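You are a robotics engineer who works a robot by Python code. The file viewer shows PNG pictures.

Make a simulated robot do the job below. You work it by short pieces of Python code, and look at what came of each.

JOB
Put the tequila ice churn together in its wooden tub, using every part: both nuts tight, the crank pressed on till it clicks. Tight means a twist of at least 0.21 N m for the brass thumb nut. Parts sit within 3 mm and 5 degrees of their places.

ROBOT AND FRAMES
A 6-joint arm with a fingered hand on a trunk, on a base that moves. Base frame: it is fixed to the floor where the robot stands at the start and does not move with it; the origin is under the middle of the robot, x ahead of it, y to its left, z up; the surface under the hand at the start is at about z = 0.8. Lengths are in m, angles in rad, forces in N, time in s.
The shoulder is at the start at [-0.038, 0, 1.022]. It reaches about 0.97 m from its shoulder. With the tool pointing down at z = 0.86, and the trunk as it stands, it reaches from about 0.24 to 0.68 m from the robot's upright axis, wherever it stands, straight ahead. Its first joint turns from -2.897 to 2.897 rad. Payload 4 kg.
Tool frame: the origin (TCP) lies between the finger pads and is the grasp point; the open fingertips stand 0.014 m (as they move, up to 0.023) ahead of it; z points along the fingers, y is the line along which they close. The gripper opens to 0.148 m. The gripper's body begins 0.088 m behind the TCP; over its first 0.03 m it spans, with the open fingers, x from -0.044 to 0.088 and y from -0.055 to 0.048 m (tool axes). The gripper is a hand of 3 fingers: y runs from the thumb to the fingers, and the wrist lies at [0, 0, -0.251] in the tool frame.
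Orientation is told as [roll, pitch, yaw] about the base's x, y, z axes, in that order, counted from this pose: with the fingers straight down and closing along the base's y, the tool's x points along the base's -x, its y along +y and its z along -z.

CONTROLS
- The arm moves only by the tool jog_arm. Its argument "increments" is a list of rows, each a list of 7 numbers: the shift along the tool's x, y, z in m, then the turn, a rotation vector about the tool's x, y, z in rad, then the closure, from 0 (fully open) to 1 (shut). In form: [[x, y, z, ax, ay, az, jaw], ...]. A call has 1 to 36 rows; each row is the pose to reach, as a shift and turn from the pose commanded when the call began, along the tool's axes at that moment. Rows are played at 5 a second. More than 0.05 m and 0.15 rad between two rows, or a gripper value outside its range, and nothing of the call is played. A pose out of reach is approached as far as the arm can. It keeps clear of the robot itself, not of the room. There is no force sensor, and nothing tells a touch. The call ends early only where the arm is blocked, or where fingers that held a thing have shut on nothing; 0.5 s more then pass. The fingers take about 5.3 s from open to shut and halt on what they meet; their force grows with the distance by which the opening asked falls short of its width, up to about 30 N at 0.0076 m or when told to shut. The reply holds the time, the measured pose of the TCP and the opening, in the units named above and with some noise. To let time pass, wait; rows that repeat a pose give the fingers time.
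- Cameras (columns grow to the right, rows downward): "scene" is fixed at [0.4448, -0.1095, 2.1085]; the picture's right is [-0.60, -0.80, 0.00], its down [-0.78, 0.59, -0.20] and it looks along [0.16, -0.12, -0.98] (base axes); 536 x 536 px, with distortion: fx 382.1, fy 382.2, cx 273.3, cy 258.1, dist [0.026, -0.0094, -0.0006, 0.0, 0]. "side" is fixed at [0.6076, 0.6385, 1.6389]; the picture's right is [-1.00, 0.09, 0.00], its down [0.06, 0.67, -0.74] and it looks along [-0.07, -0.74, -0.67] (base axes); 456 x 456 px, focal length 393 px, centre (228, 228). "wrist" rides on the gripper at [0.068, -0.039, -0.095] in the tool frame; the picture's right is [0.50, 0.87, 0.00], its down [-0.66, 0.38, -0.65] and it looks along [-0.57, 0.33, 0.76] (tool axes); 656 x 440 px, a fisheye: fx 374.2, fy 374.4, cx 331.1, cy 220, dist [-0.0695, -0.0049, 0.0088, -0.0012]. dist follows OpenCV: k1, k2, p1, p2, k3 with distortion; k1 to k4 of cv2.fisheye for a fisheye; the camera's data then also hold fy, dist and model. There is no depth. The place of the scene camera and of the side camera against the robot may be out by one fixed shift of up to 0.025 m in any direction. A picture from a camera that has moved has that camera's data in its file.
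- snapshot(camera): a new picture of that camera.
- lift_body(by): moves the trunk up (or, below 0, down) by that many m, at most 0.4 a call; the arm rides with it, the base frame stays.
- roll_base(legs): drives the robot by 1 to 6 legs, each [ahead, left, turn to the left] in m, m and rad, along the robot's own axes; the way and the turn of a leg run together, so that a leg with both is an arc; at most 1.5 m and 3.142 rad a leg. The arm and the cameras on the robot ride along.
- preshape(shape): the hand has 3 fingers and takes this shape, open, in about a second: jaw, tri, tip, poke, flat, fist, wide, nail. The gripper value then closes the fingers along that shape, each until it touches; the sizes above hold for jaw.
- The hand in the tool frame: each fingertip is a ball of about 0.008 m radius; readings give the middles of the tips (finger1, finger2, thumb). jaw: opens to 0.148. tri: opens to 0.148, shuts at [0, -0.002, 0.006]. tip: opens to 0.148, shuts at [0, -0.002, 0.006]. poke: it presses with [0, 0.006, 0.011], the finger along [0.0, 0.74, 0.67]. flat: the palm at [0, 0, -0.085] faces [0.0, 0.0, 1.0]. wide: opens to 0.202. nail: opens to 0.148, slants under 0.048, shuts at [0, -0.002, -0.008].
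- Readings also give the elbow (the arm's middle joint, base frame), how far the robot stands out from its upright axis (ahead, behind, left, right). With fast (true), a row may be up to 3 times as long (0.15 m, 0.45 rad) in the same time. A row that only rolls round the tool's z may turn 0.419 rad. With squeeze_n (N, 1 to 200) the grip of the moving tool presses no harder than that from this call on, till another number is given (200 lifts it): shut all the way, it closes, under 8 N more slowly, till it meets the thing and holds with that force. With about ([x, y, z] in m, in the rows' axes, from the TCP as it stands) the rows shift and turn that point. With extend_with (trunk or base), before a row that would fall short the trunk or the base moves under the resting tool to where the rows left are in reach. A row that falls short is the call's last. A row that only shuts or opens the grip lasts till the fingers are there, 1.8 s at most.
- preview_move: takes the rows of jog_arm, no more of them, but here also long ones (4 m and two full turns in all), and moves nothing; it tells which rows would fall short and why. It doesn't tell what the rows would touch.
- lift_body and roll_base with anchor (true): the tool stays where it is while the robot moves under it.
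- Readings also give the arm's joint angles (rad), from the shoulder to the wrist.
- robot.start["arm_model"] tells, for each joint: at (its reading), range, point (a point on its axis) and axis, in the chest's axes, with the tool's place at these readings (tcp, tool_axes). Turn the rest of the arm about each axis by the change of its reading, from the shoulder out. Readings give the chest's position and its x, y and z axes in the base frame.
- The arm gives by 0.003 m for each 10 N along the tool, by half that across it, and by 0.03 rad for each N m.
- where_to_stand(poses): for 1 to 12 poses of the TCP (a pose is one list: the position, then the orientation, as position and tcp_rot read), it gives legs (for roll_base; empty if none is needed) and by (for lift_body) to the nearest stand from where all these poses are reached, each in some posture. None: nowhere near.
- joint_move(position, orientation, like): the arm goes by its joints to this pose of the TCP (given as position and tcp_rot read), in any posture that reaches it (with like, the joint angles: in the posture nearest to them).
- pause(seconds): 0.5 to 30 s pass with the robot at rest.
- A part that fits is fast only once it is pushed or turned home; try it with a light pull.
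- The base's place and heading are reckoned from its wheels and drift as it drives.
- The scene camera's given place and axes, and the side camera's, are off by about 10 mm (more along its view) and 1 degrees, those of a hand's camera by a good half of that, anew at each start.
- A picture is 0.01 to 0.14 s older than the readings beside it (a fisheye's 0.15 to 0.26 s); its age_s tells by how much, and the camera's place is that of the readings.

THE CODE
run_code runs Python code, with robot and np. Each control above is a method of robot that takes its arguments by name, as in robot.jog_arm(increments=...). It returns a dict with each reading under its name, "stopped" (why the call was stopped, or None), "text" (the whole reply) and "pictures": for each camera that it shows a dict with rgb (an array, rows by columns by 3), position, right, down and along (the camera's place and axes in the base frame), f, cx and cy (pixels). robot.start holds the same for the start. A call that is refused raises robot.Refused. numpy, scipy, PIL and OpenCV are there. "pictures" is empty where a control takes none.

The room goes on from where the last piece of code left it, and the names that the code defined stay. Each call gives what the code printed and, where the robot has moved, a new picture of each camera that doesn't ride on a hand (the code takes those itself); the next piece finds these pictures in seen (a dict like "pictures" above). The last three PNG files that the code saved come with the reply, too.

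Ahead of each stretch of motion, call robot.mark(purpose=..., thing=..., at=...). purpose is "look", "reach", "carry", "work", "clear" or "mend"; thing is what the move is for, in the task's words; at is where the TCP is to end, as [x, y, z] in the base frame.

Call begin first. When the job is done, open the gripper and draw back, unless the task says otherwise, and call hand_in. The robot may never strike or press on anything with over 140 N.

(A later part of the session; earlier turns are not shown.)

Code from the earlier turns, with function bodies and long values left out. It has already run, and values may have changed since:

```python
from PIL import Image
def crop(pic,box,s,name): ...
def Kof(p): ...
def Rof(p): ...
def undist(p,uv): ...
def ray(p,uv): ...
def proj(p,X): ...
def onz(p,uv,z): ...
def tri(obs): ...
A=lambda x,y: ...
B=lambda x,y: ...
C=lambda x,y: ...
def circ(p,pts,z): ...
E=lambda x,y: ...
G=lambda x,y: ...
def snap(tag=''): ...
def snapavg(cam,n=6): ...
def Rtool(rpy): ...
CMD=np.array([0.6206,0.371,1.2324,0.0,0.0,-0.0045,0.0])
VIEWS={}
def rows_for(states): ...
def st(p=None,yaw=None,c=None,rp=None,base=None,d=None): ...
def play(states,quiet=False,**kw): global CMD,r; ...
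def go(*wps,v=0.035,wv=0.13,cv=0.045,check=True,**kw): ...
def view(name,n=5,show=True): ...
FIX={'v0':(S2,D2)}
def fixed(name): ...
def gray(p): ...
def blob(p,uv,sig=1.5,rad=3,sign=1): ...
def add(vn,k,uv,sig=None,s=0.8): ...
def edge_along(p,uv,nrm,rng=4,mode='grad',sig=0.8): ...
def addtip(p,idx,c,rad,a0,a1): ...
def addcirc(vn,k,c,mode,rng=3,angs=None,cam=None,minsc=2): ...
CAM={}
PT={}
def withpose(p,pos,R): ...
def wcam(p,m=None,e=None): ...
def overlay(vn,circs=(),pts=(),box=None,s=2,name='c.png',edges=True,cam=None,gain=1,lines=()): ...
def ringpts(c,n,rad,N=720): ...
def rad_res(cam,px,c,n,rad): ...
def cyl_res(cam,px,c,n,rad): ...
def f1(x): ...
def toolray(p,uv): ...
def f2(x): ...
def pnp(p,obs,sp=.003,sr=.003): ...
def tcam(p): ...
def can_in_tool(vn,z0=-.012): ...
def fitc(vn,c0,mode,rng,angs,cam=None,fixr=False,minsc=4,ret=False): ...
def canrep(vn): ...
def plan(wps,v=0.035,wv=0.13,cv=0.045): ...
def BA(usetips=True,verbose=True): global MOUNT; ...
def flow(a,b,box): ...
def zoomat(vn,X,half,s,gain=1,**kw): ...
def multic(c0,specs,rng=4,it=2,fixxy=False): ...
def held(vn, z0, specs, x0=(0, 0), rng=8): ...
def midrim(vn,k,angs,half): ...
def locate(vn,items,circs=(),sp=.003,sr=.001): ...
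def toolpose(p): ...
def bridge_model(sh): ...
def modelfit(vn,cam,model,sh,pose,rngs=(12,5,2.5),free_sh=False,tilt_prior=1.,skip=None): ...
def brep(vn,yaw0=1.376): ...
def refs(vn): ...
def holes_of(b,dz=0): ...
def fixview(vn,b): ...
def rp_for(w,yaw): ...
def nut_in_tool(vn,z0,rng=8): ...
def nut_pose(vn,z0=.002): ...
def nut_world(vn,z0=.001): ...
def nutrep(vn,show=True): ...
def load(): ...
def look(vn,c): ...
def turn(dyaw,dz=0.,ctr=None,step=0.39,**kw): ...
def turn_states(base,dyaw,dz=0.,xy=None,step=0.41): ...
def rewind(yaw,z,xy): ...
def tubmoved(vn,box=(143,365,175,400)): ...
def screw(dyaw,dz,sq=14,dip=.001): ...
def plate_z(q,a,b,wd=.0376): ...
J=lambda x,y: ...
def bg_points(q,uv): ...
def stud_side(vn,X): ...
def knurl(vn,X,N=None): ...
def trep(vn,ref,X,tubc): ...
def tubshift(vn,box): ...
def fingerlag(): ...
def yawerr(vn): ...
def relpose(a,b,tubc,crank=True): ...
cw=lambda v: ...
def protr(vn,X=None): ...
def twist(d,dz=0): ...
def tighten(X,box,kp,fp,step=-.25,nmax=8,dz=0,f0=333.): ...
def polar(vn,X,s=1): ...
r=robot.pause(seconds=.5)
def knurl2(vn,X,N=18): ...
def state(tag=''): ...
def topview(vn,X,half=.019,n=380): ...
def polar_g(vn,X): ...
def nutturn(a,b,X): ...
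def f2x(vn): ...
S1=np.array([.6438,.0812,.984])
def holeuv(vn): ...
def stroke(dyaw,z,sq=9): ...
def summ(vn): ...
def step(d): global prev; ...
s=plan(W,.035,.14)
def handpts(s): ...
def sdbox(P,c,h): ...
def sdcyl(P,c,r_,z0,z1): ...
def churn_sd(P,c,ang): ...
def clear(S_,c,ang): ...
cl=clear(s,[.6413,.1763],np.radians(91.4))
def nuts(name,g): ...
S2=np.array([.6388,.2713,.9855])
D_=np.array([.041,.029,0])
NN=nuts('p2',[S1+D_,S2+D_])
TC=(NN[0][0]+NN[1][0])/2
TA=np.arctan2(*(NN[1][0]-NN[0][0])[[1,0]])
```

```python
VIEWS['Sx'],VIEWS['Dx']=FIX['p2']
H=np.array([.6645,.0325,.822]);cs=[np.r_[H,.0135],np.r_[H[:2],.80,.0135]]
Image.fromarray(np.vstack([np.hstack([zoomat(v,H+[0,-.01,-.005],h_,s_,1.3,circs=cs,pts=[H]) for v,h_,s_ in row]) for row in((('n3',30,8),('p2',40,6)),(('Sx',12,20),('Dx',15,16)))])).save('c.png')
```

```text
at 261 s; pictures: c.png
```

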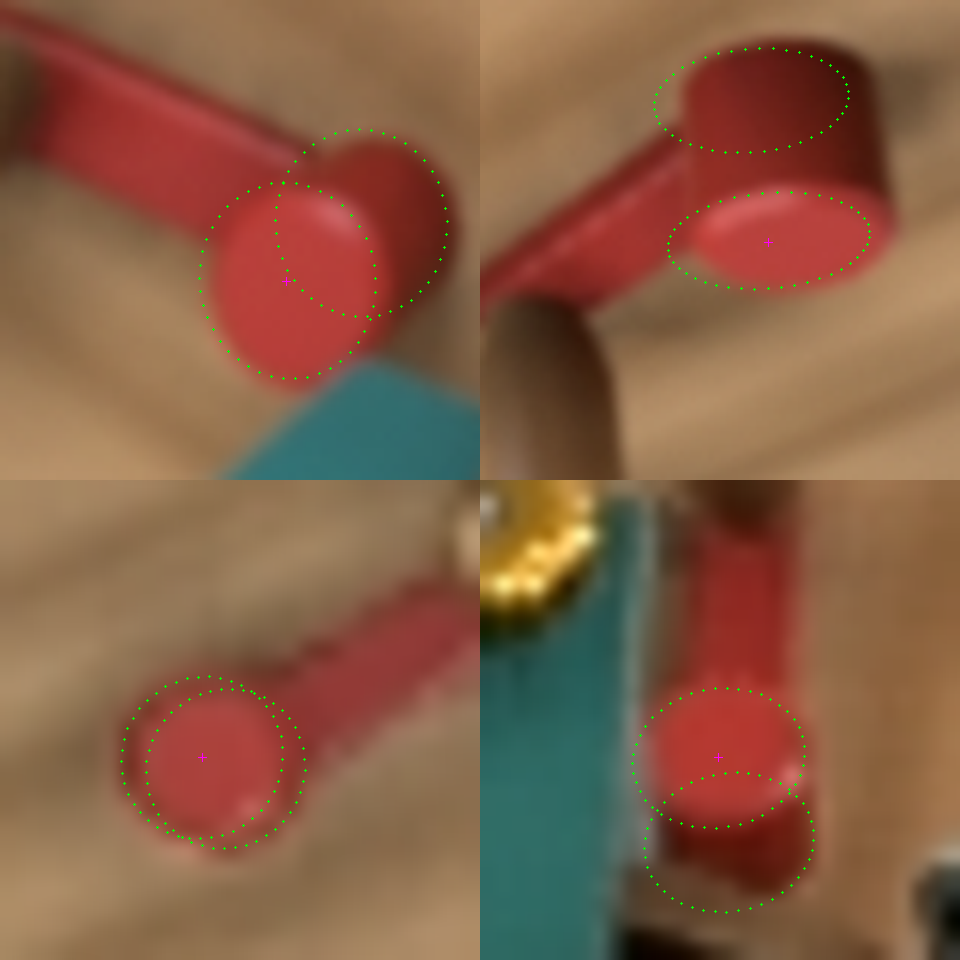

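```python
def zuv(v,X,half,s,xy):
    q=CAM[v] if v in CAM else wcam(VIEWS[v]);u=proj(q,X).round();return q,u-half+np.array(xy)/s-.5
Z=H+[0,-.01,-.005]
top=[zuv('n3',Z,30,8,(302,290)),zuv('p2',Z,40,6,(313,240)),zuv('Sx',Z,12,20,(203,280)),zuv('Dx',Z,15,16,(247,272))]
bot=[zuv('n3',Z,30,8,(373,233)),zuv('p2',Z,40,6,(298,90))]
print(tri(top),tri(top[:2]),tri(top[2:]),tri([top[0]]+top[2:]),tri(bot),sep='\n')
for (q,u),(q2,u2) in zip(top,bot): print(onz(q,u,.823),onz(q2,u2,.8005))
for v in ['n1','p0','p1','p2','v44','v42','v40','v31','v30','v21','v22']:
    q=wcam(VIEWS[v]);print(v,np.round(q['position'],3),proj(q,H+[0,-.035,0]).round())
Image.fromarray(np.vstack([np.hstack([zoomat(v,H+[0,-.035,0],50,5,1.3,lines=[([.655,.033,.80],[.655,-.045,.80]),([.655,.033,.81],[.655,-.045,.81])]) for v in row]) for row in(('n3','p2','p1'),('n1','v21','v44'))])).save('c.png')
```

```text
(array([0.6644, 0.0341, 0.8229]), [[-1.1, -0.3], [-2.8, 0.6], [-0.5, 0.2], [-0.5, 0.6]])
(array([0.6651, 0.0357, 0.8228]), [[0.0, 0.8], [-1.0, -0.2]])
(array([0.6635, 0.0325, 0.8234]), [[0.1, 0.1], [-0.1, -0.0]])
(array([0.6637, 0.0336, 0.8233]), [[-1.5, -0.9], [-0.3, 0.2], [-0.2, 0.4]])
(array([0.6668, 0.0345, 0.7982]), [[0.0, 0.8], [-1.0, -0.2]])
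[0.6642 0.0355 0.823 ] [0.6648 0.035  0.8005]
[0.6658 0.036  0.823 ] [0.6654 0.0376 0.8005]
n1 [ 0.299 -0.021  0.965] [283. 397.]
p0 [0.447 0.193 0.962] [306. 327.]
p1 [0.472 0.213 0.962] [274. 329.]
p2 [0.503 0.239 0.962] [231. 334.]
v44 [0.638 0.023 1.136] [285. -53.]
v42 [ 0.687 -0.006  0.921] [ 346. -110.]
v40 [ 0.688 -0.006  0.965] [338. -91.]
v31 [0.797 0.133 0.978] [ 24. 111.]
v30 [0.632 0.266 1.143] [217. 195.]
v21 [0.486 0.078 0.926] [582. 276.]
v22 [0.485 0.079 0.926] [582. 278.]
at 261 s; pictures: c.png
```

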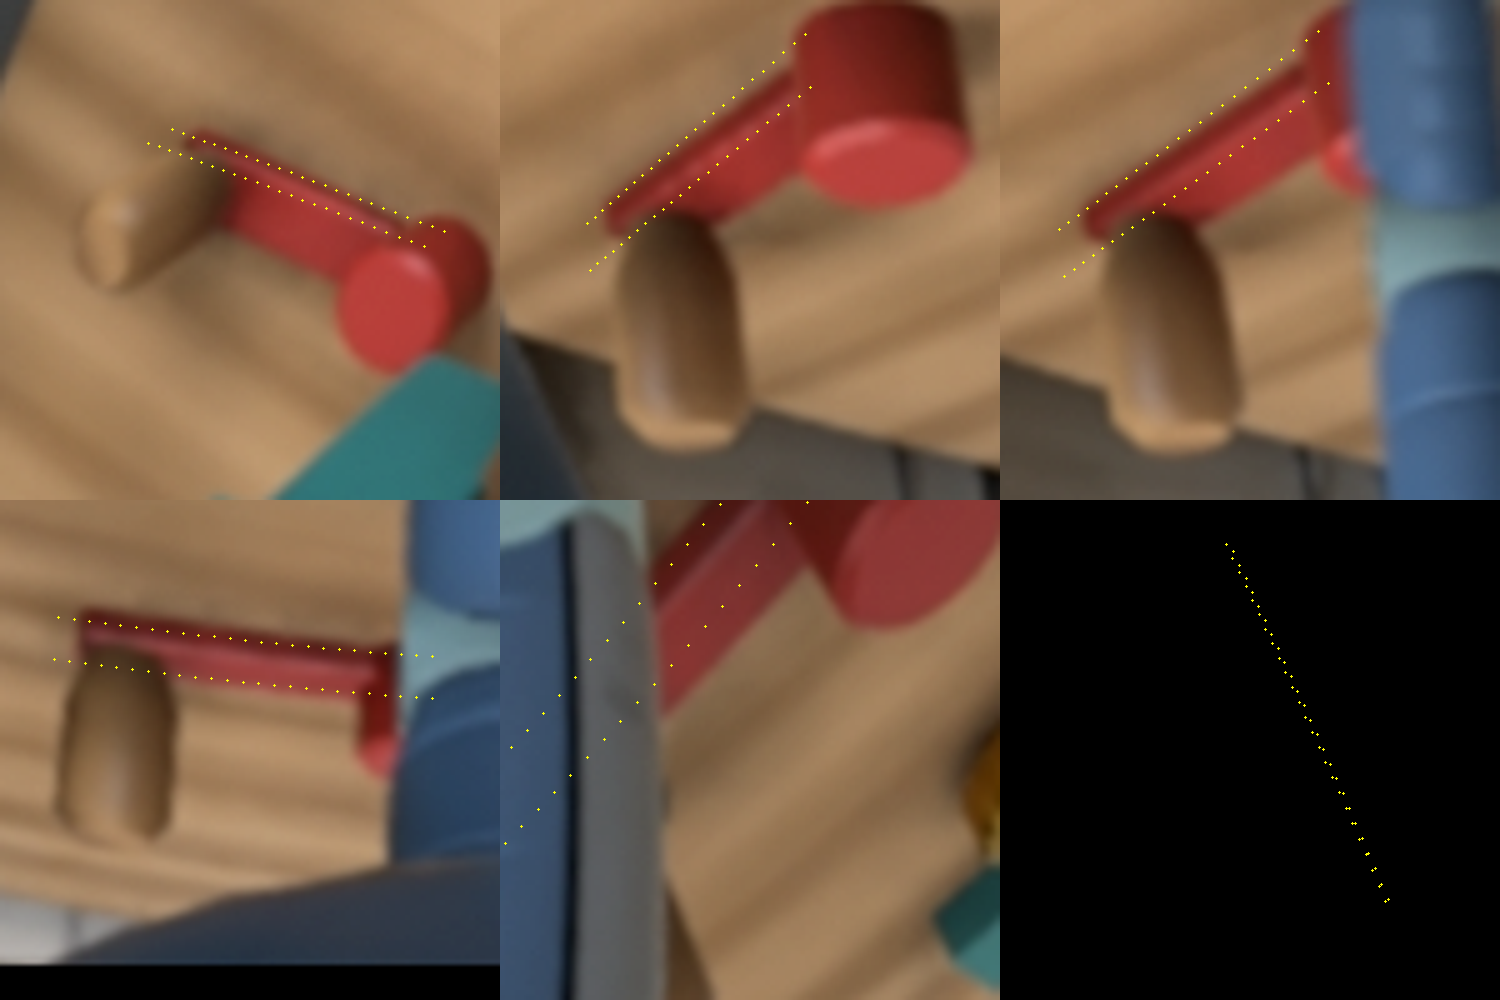

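```python
robot.mark(purpose='reach',thing='crank',at=[.6635,.033,.8225])
W=[st([.568,.165,.878],-1.28,c=.48,rp=(.24,0)),st([.578,.09,.89],-1.05,c=.6,rp=(.13,0)),st([.635,.038,.883],-.82,c=.67,rp=(.01,0)),st([.6635,.033,.868],-.8,c=.68,rp=(0,0))]
s=plan(W,.03,.12);cl=clear(s,TC[:2],TA);print(cl,clear([st([.6635,.033,z],-.8,c=.7,rp=(0,0)) for z in np.r_[.82:1.0:.02]],TC[:2],TA))
if min(cl[2:])>=5:
    go(*W,v=.03,wv=.12);view('k1');fixed('k1');H=np.array([.6637,.033,.823]);VIEWS['Dx']=FIX['k1'][1]
    cs=[np.r_[H,.0135],np.r_[H[:2],.80,.0135]]
    Image.fromarray(np.hstack([zoomat('k1',H,70,5,1.3,circs=cs),zoomat('Dx',H,35,10,1.3)])).save('d.png')
    print(nuts('k1',[NN[0][0],NN[1][0]]))
```

```text
[6, 20, 24, 30, 39, 35, 25, 15, 12, 12, 11] [12, 11, 11, 11, 11, 10, 12, 18, 25, 33]
t 264.0 cmd [ 0.6635  0.033   0.868  -0.      0.     -0.8     0.68  ] 
  err mm [0.2 0.8 0.3] rot [-0.002, 0.001, -0.798] w 0.0467 q [0.646, 0.628, 0.0, 1.765, 0.134, 0.648, -1.524] 
  tips [[0.0269, 0.016, 0.0061], [-0.0263, 0.0168, 0.006], [-0.0004, -0.0312, 0.0055]] chest [0.2227, 0.3439, 1.1257] [0.2788, 0.3447, -0.007]
[(array([0.6895, 0.1145, 0.9877]), [[0.9, 1.5], [-2.5, -0.4]]), (array([0.6979, 0.3018, 0.9838]), [[0.0, 0.1], [-0.1, -0.0]])]
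at 264 s; pictures: scene, side, c.png, d.png
```

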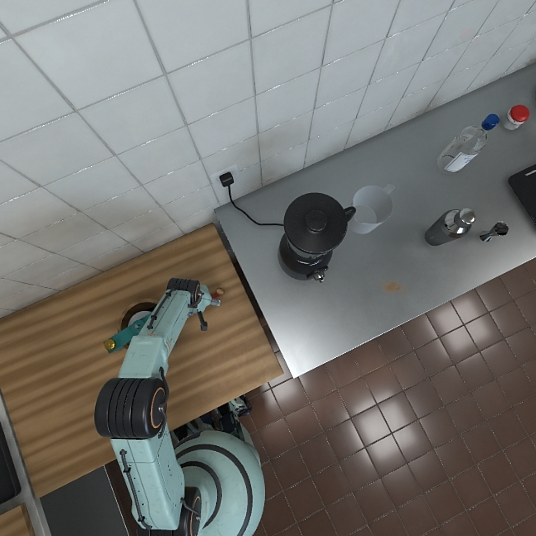

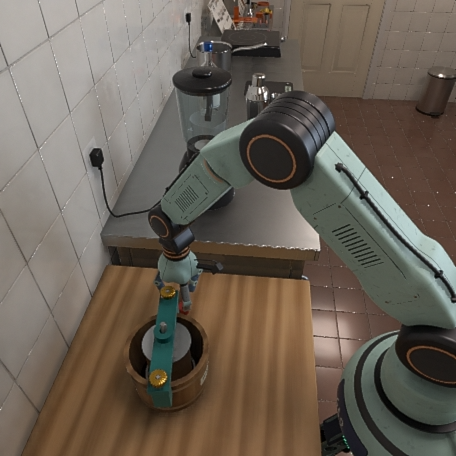

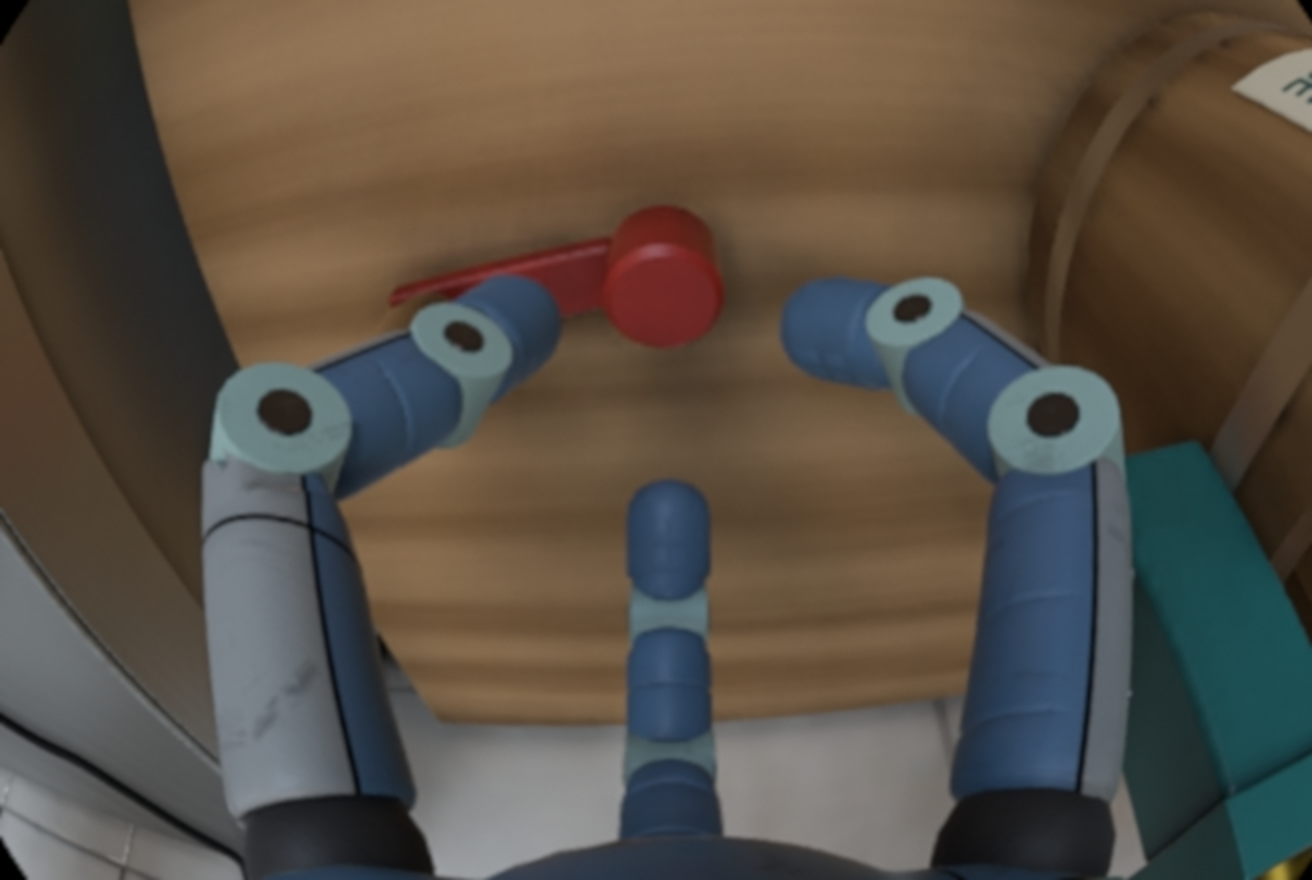

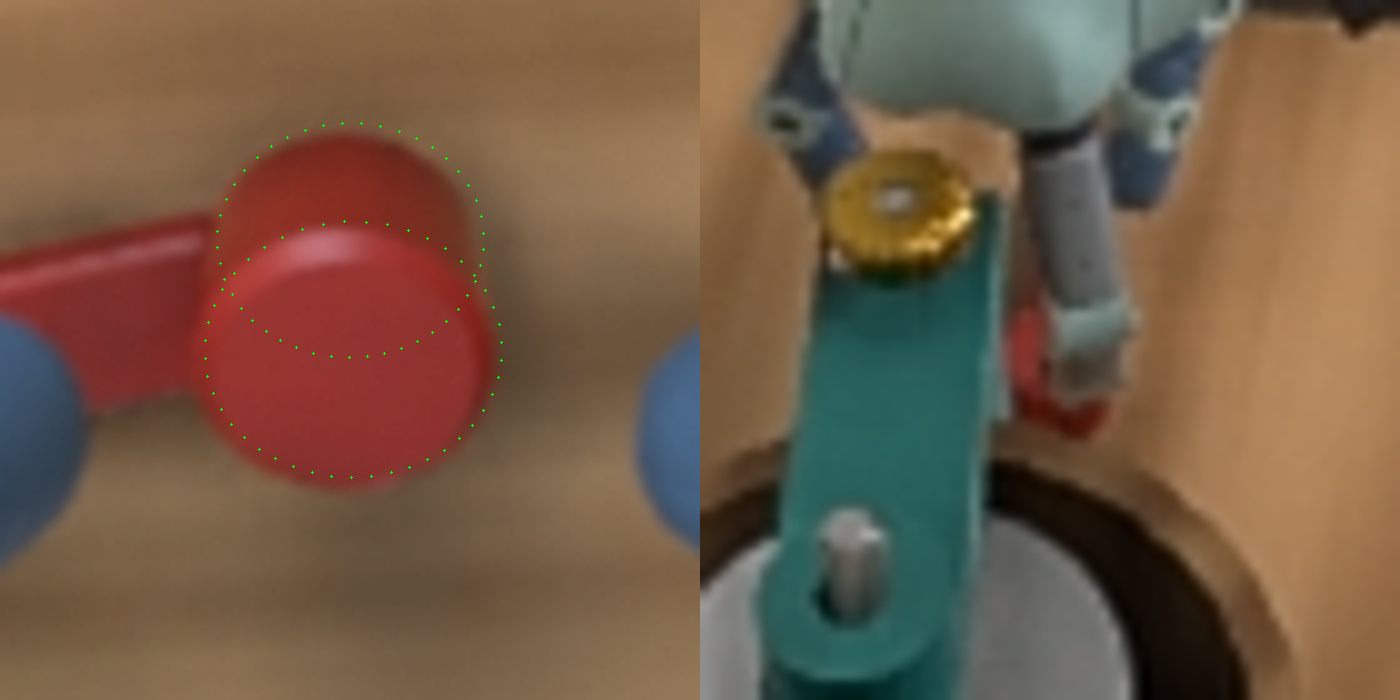

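```python
q=wcam(VIEWS['k1']);u=proj(q,H)+np.array([-7,12])/5
print(onz(q,u,.823),tri([(q,u)]+top[2:]),tri([(q,u),top[0]]+top[2:]),toolpose(VIEWS['k1'])[0])
Hc=onz(q,u,.8235);xy=Hc[:2]-(toolpose(VIEWS['k1'])[0]-CMD[:3])[:2];print(xy)
assert np.linalg.norm(xy-[.6637,.033])<.003
go(st(np.r_[xy,.8225],c=.72),v=.02)
view('k2',show=False)
play([st(c=1.),st(c=1.)],squeeze_n=200)
view('k3');fixed('k3')
Image.fromarray(np.hstack([overlay(v,box=(200,100,420,280),s=3,gain=1.3,name=None,edges=False) for v in('k2','k3')])).save('d.png');print(load())
```

```text
[0.6648 0.0321 0.823 ] (array([0.6636, 0.0325, 0.824 ]), [[0.3, -1.2], [0.0, 0.0], [-0.2, -0.2]]) (array([0.6639, 0.0332, 0.8234]), [[2.0, -1.7], [-1.9, -0.8], [-0.2, 0.1], [-0.3, 0.2]]) [0.6639 0.033  0.8681]
[0.6641 0.0321]
t 265.5 cmd [ 0.6641  0.0321  0.8225 -0.      0.     -0.8     0.72  ] 
  err mm [-0.7  0.5  0.7] rot [-0.002, 0.001, -0.798] w 0.0425 q [0.639, 0.719, 0.0, 1.752, 0.15, 0.567, -1.538] 
  tips [[0.0252, 0.0148, 0.0067], [-0.0251, 0.0139, 0.0064], [0.0002, -0.0291, 0.0055]] chest [0.2227, 0.3439, 1.1257] [0.2788, 0.3447, -0.007]
t 267.1 cmd [ 0.6641  0.0321  0.8225 -0.      0.     -0.8     1.    ] 
  err mm [-0.5  0.9  0.5] rot [0.0, 0.001, -0.798] w 0.0262 q [0.641, 0.721, 0.0, 1.752, 0.152, 0.567, -1.539] 
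  tips [[0.0156, 0.0094, 0.0042], [-0.0142, 0.0083, 0.0048], [-0.0002, -0.0203, 0.0056]] chest [0.2228, 0.3438, 1.1257] [0.2788, 0.3447, -0.007]
(np.float64(0.1), -8.8)
at 267 s; pictures: scene, side, c.png, d.png
```

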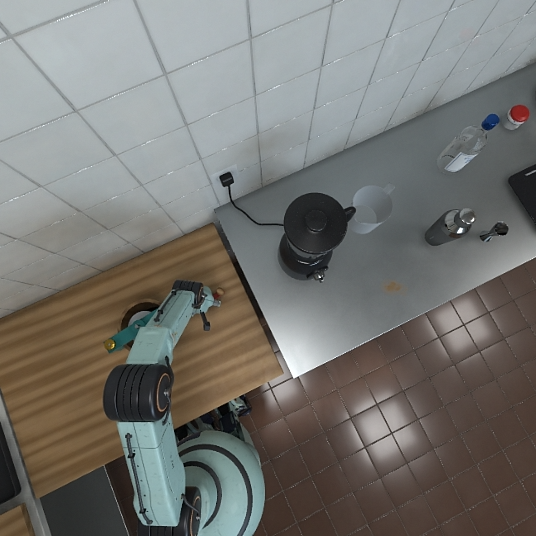

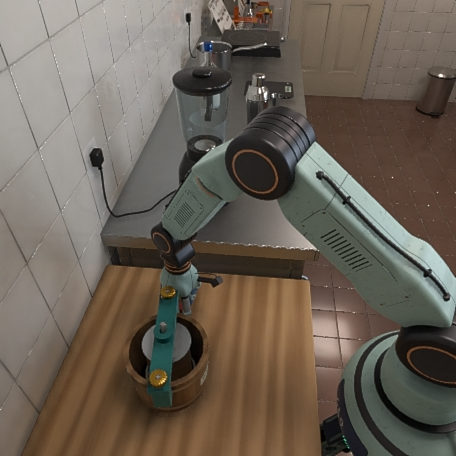

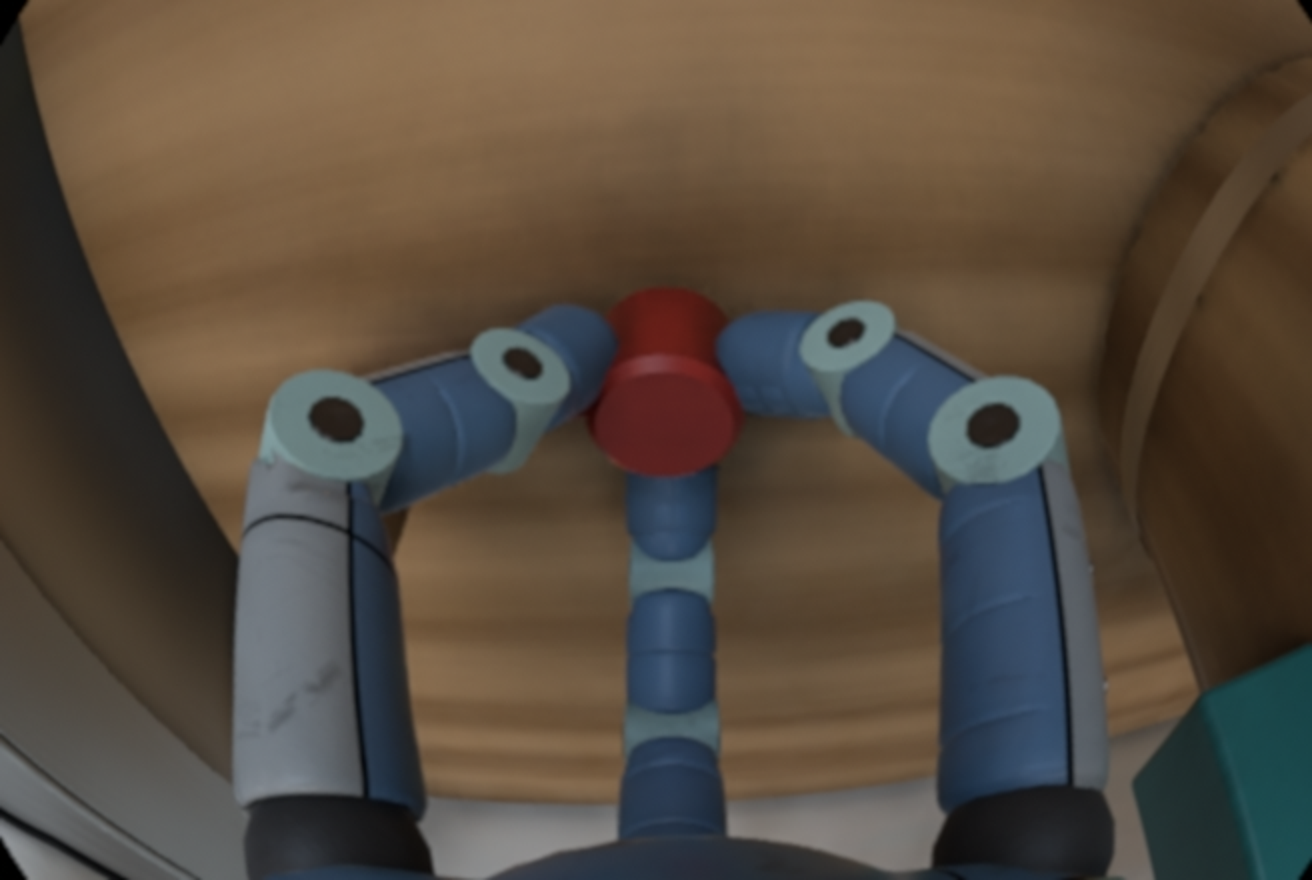

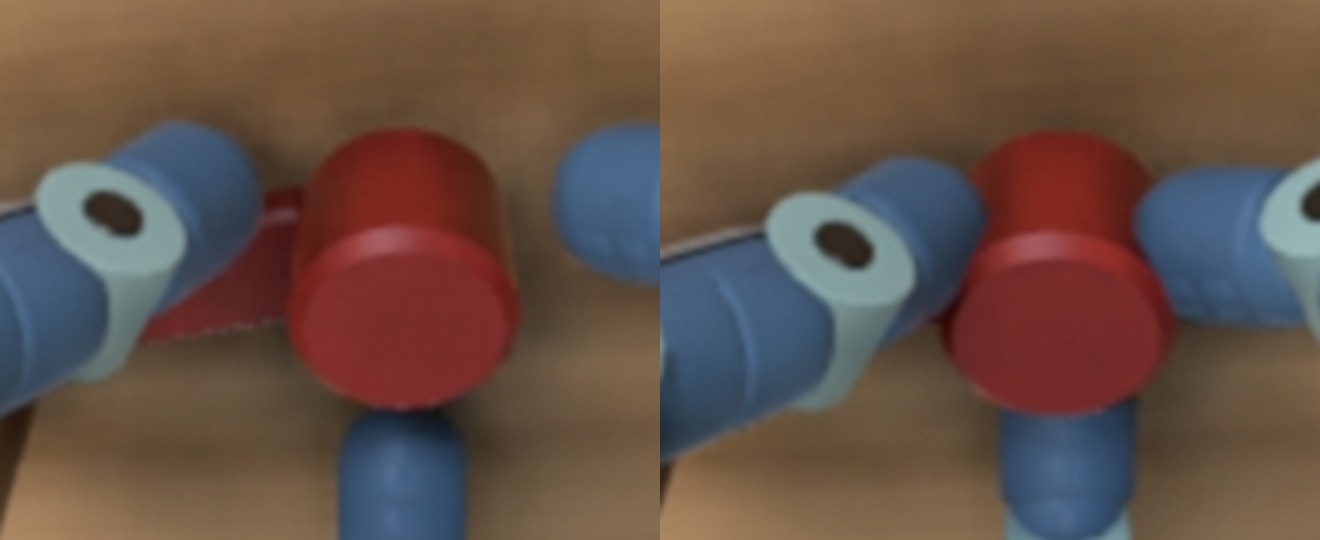

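```python
robot.mark(purpose='carry',thing='crank',at=[.6915,.2075,1.01])
W=[st([.661,.028,.87]),st([.660,.032,.99],-.68),st([.672,.10,1.062],-.3),st([.690,.200,1.072],.09),st([.6912,.2085,1.07],.1)]
s=plan(W,.03,.12);cl=clear(s,TC[:2],TA);print(cl)
if min(cl)>=5:
    go(*W,v=.03,wv=.12);view('k4');fixed('k4');VIEWS['Dx']=FIX['k4'][1];SH=np.r_[TC[:2],1.003]
    Image.fromarray(np.hstack([overlay('k4',box=(265,95,405,255),s=5,gain=1.3,name=None,edges=False,pts=[SH]),zoomat('Dx',SH+[0,0,.04],40,10,1.3,pts=[SH])])).save('d.png');print(load())
```

```text
[14, 16, 18, 22, 24, 37, 50, 49, 50, 56, 62, 66, 61, 52, 51, 50, 50]
t 270.8 cmd [ 0.6912  0.2085  1.07   -0.      0.      0.1     1.    ] 
  err mm [ 0.9  0.3 -0.1] rot [0.001, -0.001, 0.101] w 0.0263 q [0.318, 0.168, 0.0, 1.824, 0.052, 1.021, -2.018] 
  tips [[0.0156, 0.0094, 0.0042], [-0.0142, 0.0076, 0.0041], [0.0002, -0.0187, 0.0058]] chest [0.2229, 0.3438, 1.1257] [0.2788, 0.3447, -0.007]
(np.float64(-1.1), -9.8)
at 271 s; pictures: scene, side, c.png, d.png
```

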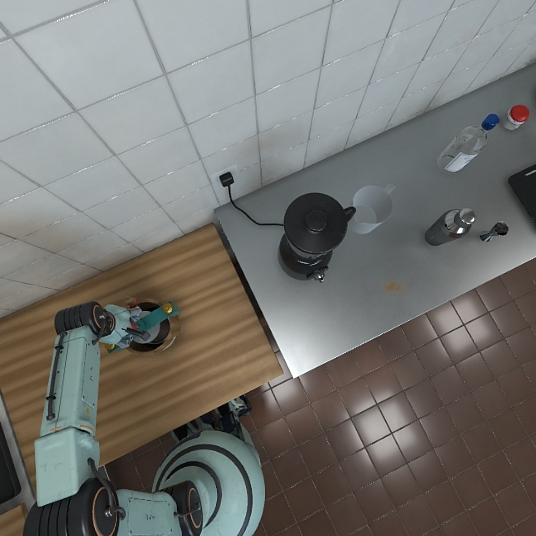

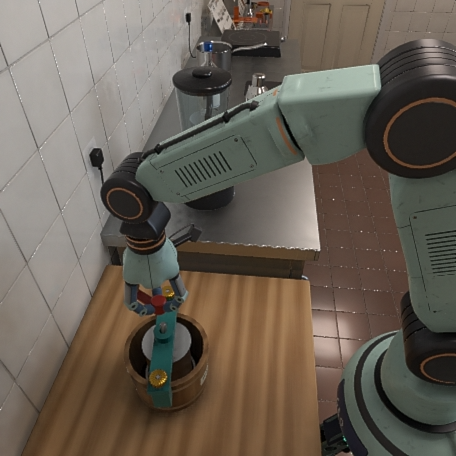

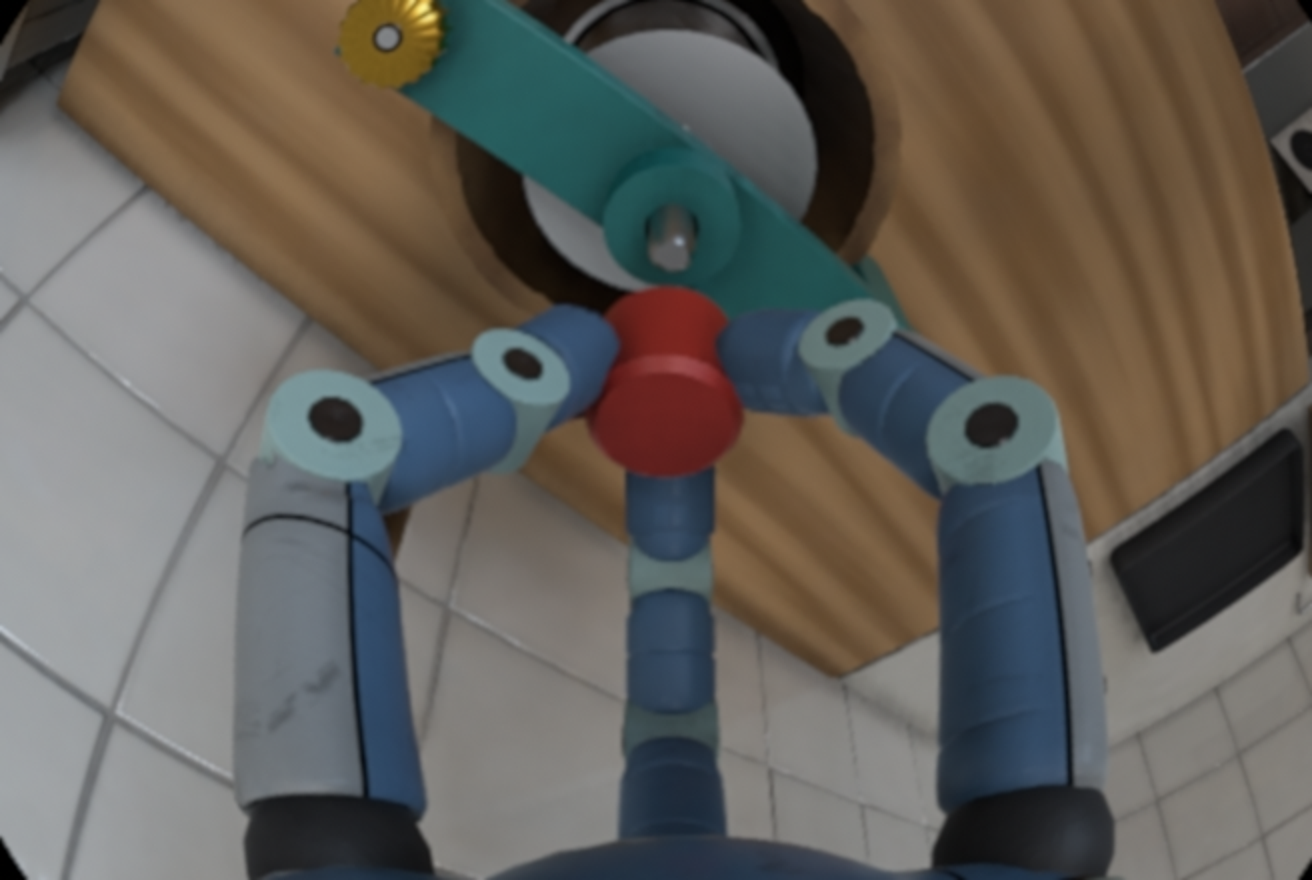

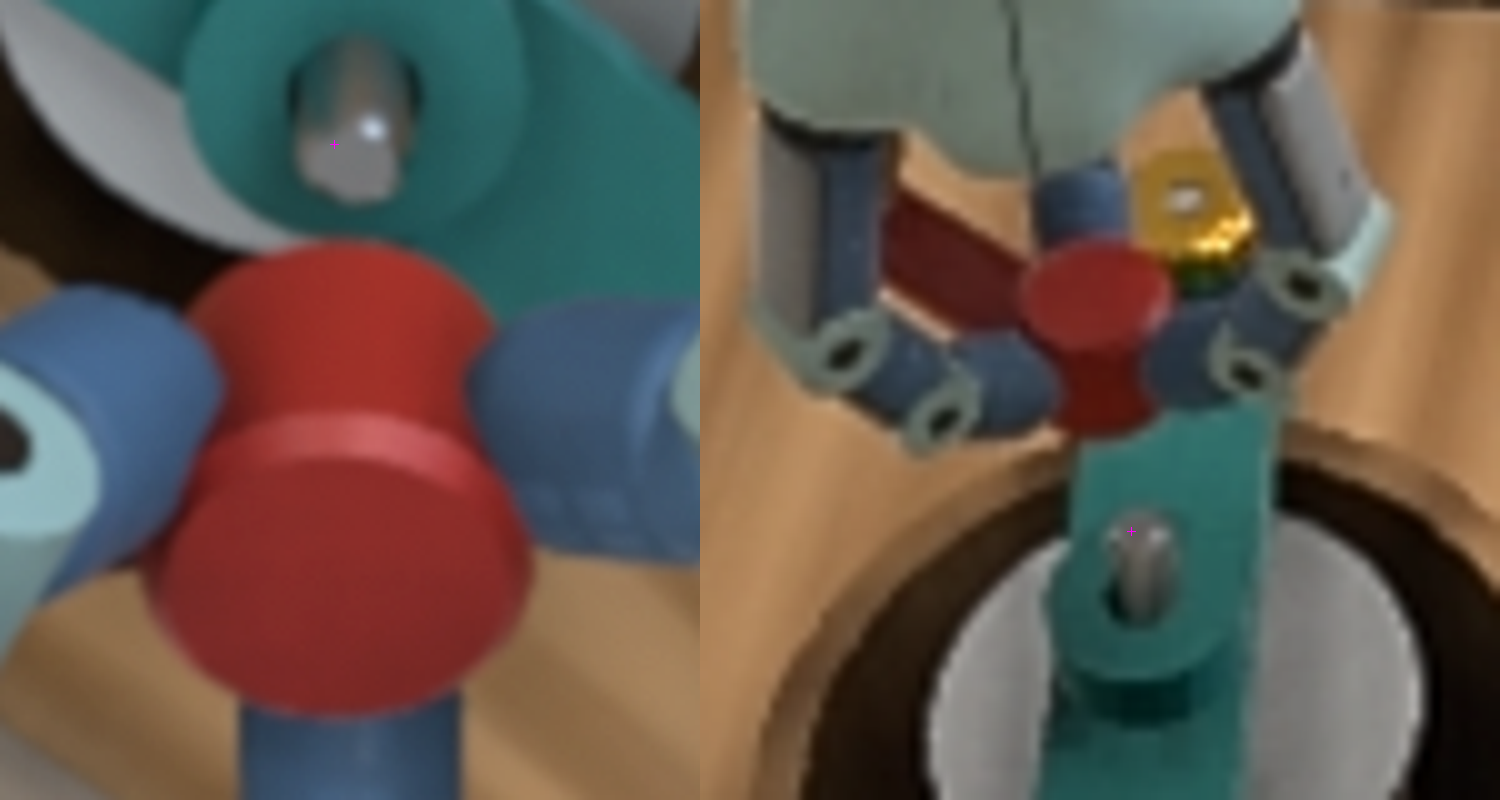

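```python
for v in ['v%d'%i for i in range(8,48)]:
    print(v,VIEWS[v]['cmd'].round(3))
def big(v,uv,half,s,lo=None,hi=None):
    a=VIEWS[v]['rgb'][int(uv[1])-half:int(uv[1])+half,int(uv[0])-half:int(uv[0])+half].astype(float)
    lo=np.percentile(a,1) if lo is None else lo;hi=np.percentile(a,98) if hi is None else hi
    return np.array(Image.fromarray(np.clip((a-lo)/(hi-lo)*255,0,255).astype(np.uint8)).resize((2*half*s,2*half*s),Image.LANCZOS))
Image.fromarray(np.hstack([big('k4',(336,120),24,15),big('n3',(226,250),24,15)])).save('c.png')
```

```text
v8 [ 0.68   0.197  0.945  0.     0.    -1.77   0.5  ]
v9 [ 0.684  0.196  0.911  0.     0.    -1.77   0.5  ]
v10 [ 0.672  0.208  1.02   0.     0.    -1.77   0.33 ]
v11 [ 0.518  0.248  1.02   0.     0.    -1.77   0.62 ]
v12 [ 0.518  0.248  0.965  0.     0.    -1.77   0.76 ]
v13 [ 0.518  0.248  0.965  0.     0.    -1.77   1.   ]
v14 [ 0.68   0.198  1.115  0.     0.    -1.77   1.   ]
v15 [ 0.68   0.201  1.     0.     0.    -1.77   1.   ]
v16 [ 0.68   0.2    0.984  0.     0.    -1.77   1.   ]
v17 [ 0.68  0.2   0.98  0.    0.   -1.77  1.  ]
v18 [ 0.68   0.2    0.982  0.     0.    -1.77   0.8  ]
v19 [ 0.68   0.2    1.035  0.     0.    -1.77   0.68 ]
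v20 [ 0.514  0.     0.872  0.     0.    -1.77   0.6  ]
v21 [ 0.515 -0.001  0.822  0.     0.    -1.77   0.68 ]
v22 [ 0.515 -0.001  0.824  0.     0.    -1.77   0.92 ]
v23 [ 0.515 -0.001  0.846  0.     0.    -1.77   0.92 ]
v24 [ 0.53  0.02  0.9   0.    0.   -1.77  0.92]
v25 [ 0.681  0.199  1.036  0.     0.    -1.77   0.92 ]
v26 [ 0.681  0.199  1.003  0.     0.    -1.77   0.92 ]
v27 [ 0.68   0.199  0.96   0.     0.    -1.77   0.92 ]
v28 [ 0.68   0.198  0.958  0.     0.    -1.77   0.92 ]
v29 [ 0.68   0.198  0.956  0.     0.    -1.77   0.92 ]
v30 [ 0.68   0.198  1.04   0.     0.    -1.5    0.62 ]
v31 [ 0.842  0.062  0.875  0.     0.    -1.56   0.57 ]
v32 [ 0.843  0.062  0.826  0.     0.    -1.56   0.63 ]
v33 [ 0.843  0.062  0.826  0.     0.    -1.56   0.9  ]
v34 [ 0.836  0.068  0.875  0.     0.    -1.56   0.9  ]
v35 [ 0.681  0.198  1.038  0.     0.    -1.655  0.9  ]
v36 [ 0.682  0.199  1.012  0.     0.    -1.633  0.9  ]
v37 [ 0.682  0.199  0.997 -0.007 -0.018 -1.625  0.9  ]
v38 [ 0.682  0.199  0.98  -0.007 -0.018 -1.627  0.9  ]
v39 [ 0.682  0.199  1.04   0.     0.    -1.3    0.62 ]
v40 [ 0.772 -0.001  0.862  0.     0.    -0.5    0.65 ]
v41 [ 0.771 -0.001  0.818  0.     0.    -0.5    0.7  ]
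v42 [ 0.771 -0.001  0.818  0.     0.    -0.5    0.95 ]
v43 [ 0.771 -0.001  0.848  0.     0.    -0.5    0.95 ]
v44 [0.663 0.104 1.033 0.    0.    0.7   0.95 ]
v45 [0.663 0.105 0.998 0.    0.    0.7   0.95 ]
v46 [0.663 0.104 0.993 0.    0.    0.7   0.95 ]
v47 [0.663 0.104 0.989 0.    0.    0.7   0.95 ]
at 271 s; pictures: c.png
```

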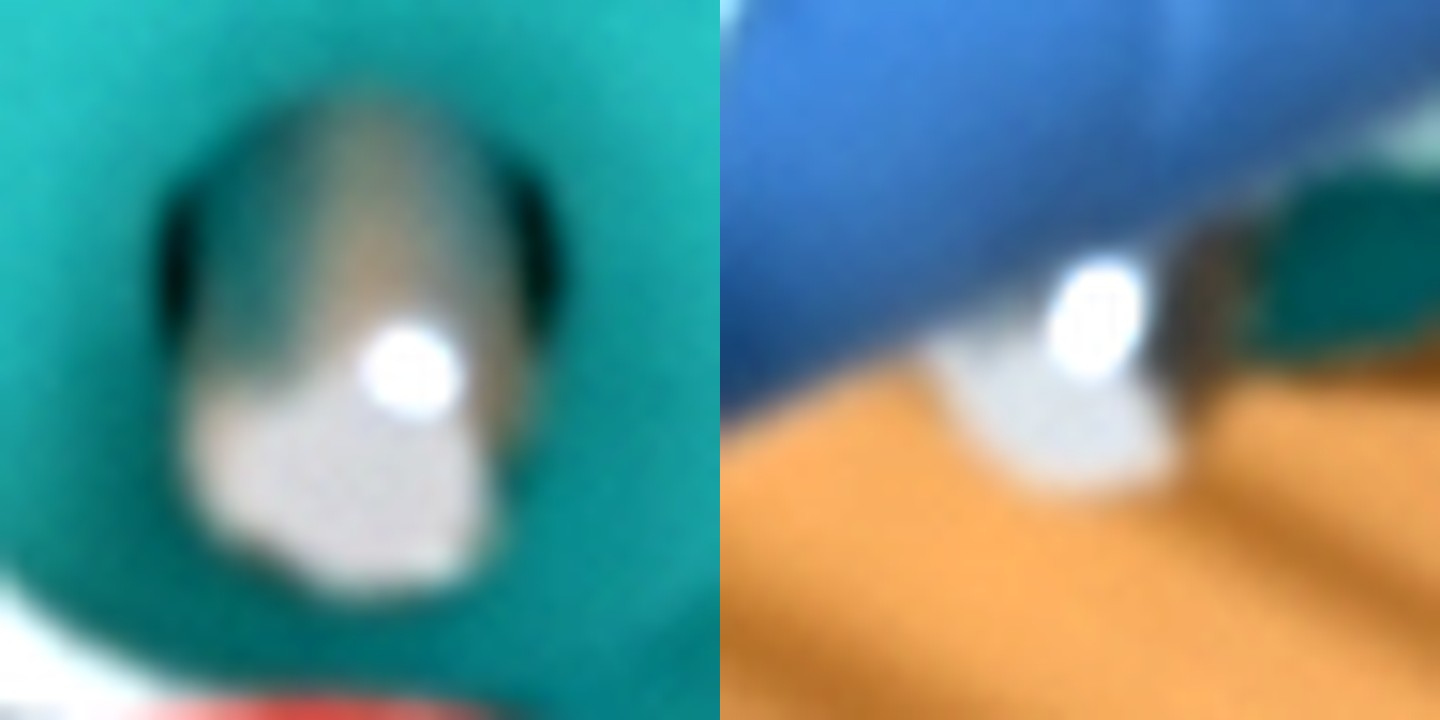

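```python
ims=[]
for v,X in [('v11',PT['shaft']),('v12',PT['shaft']),('v17',PT['shaft2']),('v18',PT['shaft2']),('v19',PT['shaft2']),('v29',PT['shaft2']),('v30',PT['shaft2']),('v37',PT['shaft2']),('v38',PT['shaft2']),('v39',PT['shaft2']),('v27',PT['shaft2']),('v13',PT['shaft'])]:
    ims.append(zoomat(v,X-[0,0,.003],40,4,1.3))
Image.fromarray(np.vstack([np.hstack(ims[i:i+4]) for i in(0,4,8)])).save('c.png')
```

```text
at 271 s; pictures: c.png
```

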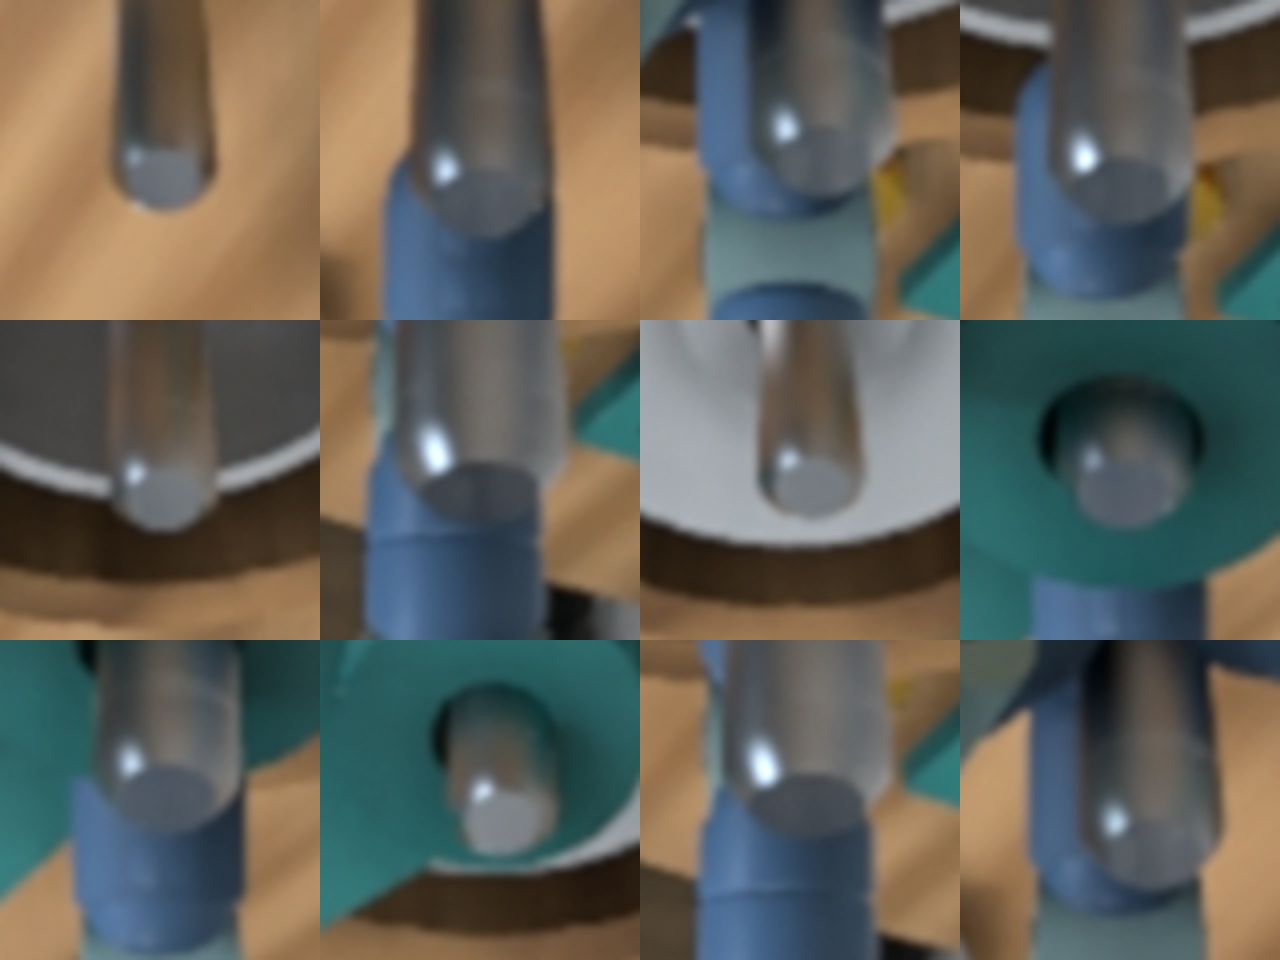

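```python
p=VIEWS['k4'];q=wcam(p);tp,tR=toolpose(p);qt=tcam(p)
def hubtool(vn,z0=-.001):
    qt=tcam(VIEWS[vn]);c=np.r_[onz(qt,(332.3,212),z0),.012]
    t=fitc(vn,c,'grad',3,None,cam=qt)
    return t
ht=hubtool('k4');print(ht)
uh=proj(qt,ht[0][:3]);VIEWS['Dx']=FIX['k4'][1]
dh=zuv('Dx',SH+[0,0,.04],40,10,(397,291));ds=zuv('Dx',SH+[0,0,.04],40,10,(440,532))
us=np.array([265+358/5-.5,95+165/5-.5])
print('hub top',tri([(q,uh),dh]),tp+tR@ht[0][:3]);print('shaft',tri([(q,us),ds]),onz(q,us,1.0035));print('tcp',tp)
bh=fitc('k4',[.6905,.2085,.985,.017],'grad',4,None);print('bridge hub',bh)
cs=[np.r_[ht[0]],np.r_[ht[0][:2],.0003,.0135],np.r_[ht[0][:2],.0222,.0135]]
Image.fromarray(np.hstack([overlay('k4',cs,box=(265,95,405,255),s=5,gain=1.3,name=None,edges=False,cam=qt),overlay('k4',[bh[0],np.r_[onz(q,us,1.0035),.0038]],box=(265,60,405,220),s=5,gain=1.3,name=None,edges=False)])).save('c.png')
```

```text
(array([-0.0015, -0.0004, -0.001 ,  0.0123]), 27, 0.08)
hub top (array([0.6901, 0.2064, 1.0745]), [[1.3, -1.0], [-0.3, -0.1]]) [0.6934 0.2084 1.0706]
shaft (array([0.6899, 0.2097, 1.0063]), [[0.9, -0.8], [-0.3, -0.1]]) [0.6916 0.2105 1.0035]
tcp [0.6919 0.2086 1.0696]
bridge hub (array([0.6901, 0.2087, 0.985 , 0.0164]), 18, 0.32)
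at 271 s; pictures: c.png
```

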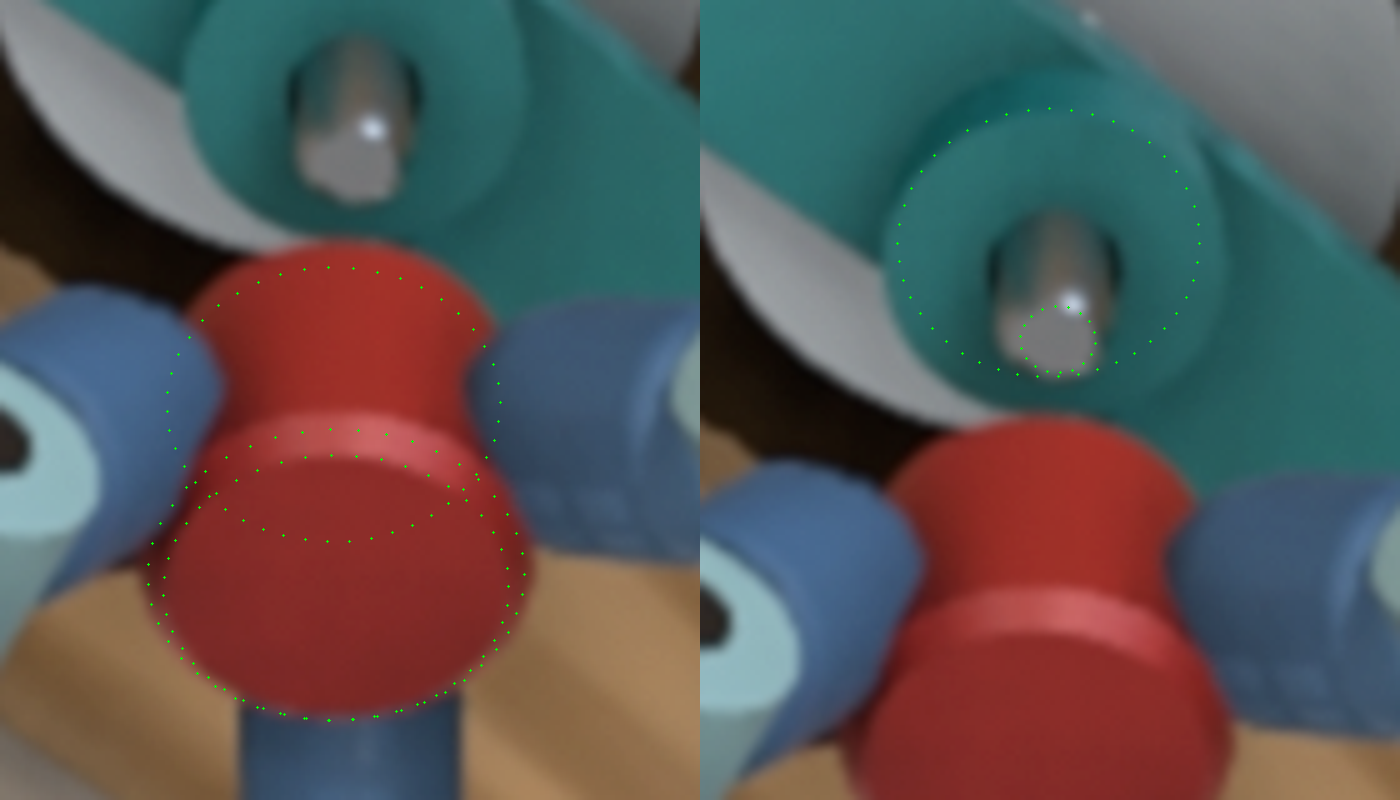

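```python
def krep(vn,show=True):
    view(vn,show=False);fixed(vn);VIEWS['Dx']=FIX[vn][1];p=VIEWS[vn];tp,tR=toolpose(p);qt=tcam(p)
    a=p['rgb'].astype(float);m=(a[:,:,0]>1.9*a[:,:,1])&(a[:,:,0]>1.7*a[:,:,2]);m[:110]=0;m[275:]=0;m[:,:318]=0;m[:,350:]=0;ys=np.where(m.sum(1)>3)[0]
    ht=fitc(vn,np.r_[onz(qt,(332.3,ys.max()-25),-.0025),.012],'grad',3,None,cam=qt)
    print(vn,'cmd',CMD[:3],'err',np.round((tp-CMD[:3])*1e3,1),'load',load(),'hub rows',ys.min(),ys.max(),'top uv',proj(qt,ht[0][:3]).round(1),ht[1:],r['fingertips'],r['chest position'])
    if show: Image.fromarray(np.hstack([overlay(vn,box=(265,95,405,275),s=4,gain=1.4,name=None,edges=False),zoomat('Dx',SH+[0,0,.0],36,10,1.4)])).save('c.png')
krep('k4b',False)
go(st([.6911,.2114,1.036]),st([.6911,.2114,1.021]),v=.012)
krep('k5')
```

```text
k4b cmd [0.6912 0.2085 1.07  ] err [ 0.7  0.1 -0.4] load (np.float64(-1.1), -9.8) hub rows 144 237 top uv [331.8 213.7] (28, 0.12) [[0.0156, 0.0094, 0.0042], [-0.0142, 0.0076, 0.0041], [0.0002, -0.0187, 0.0058]] [0.2229, 0.3438, 1.1257]
t 272.7 cmd [ 0.6911  0.2114  1.021  -0.      0.      0.1     1.    ] 
  err mm [0.9 1.4 0. ] rot [0.001, -0.001, 0.101] w 0.0263 q [0.307, 0.227, 0.0, 1.892, 0.056, 0.892, -2.016] 
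  tips [[0.0155, 0.0082, 0.0034], [-0.0142, 0.0076, 0.0041], [0.0001, -0.0197, 0.0052]] chest [0.2228, 0.3438, 1.1257] [0.2788, 0.3447, -0.007]
k5 cmd [0.6911 0.2114 1.021 ] err [0.8 0.1 0.1] load (np.float64(0.2), -8.8) hub rows 142 237 top uv [331.4 213.5] (29, 0.13) [[0.0155, 0.0082, 0.0034], [-0.0142, 0.0076, 0.0041], [0.0001, -0.0197, 0.0052]] [0.2228, 0.3438, 1.1257]
at 273 s; pictures: scene, side, c.png
```

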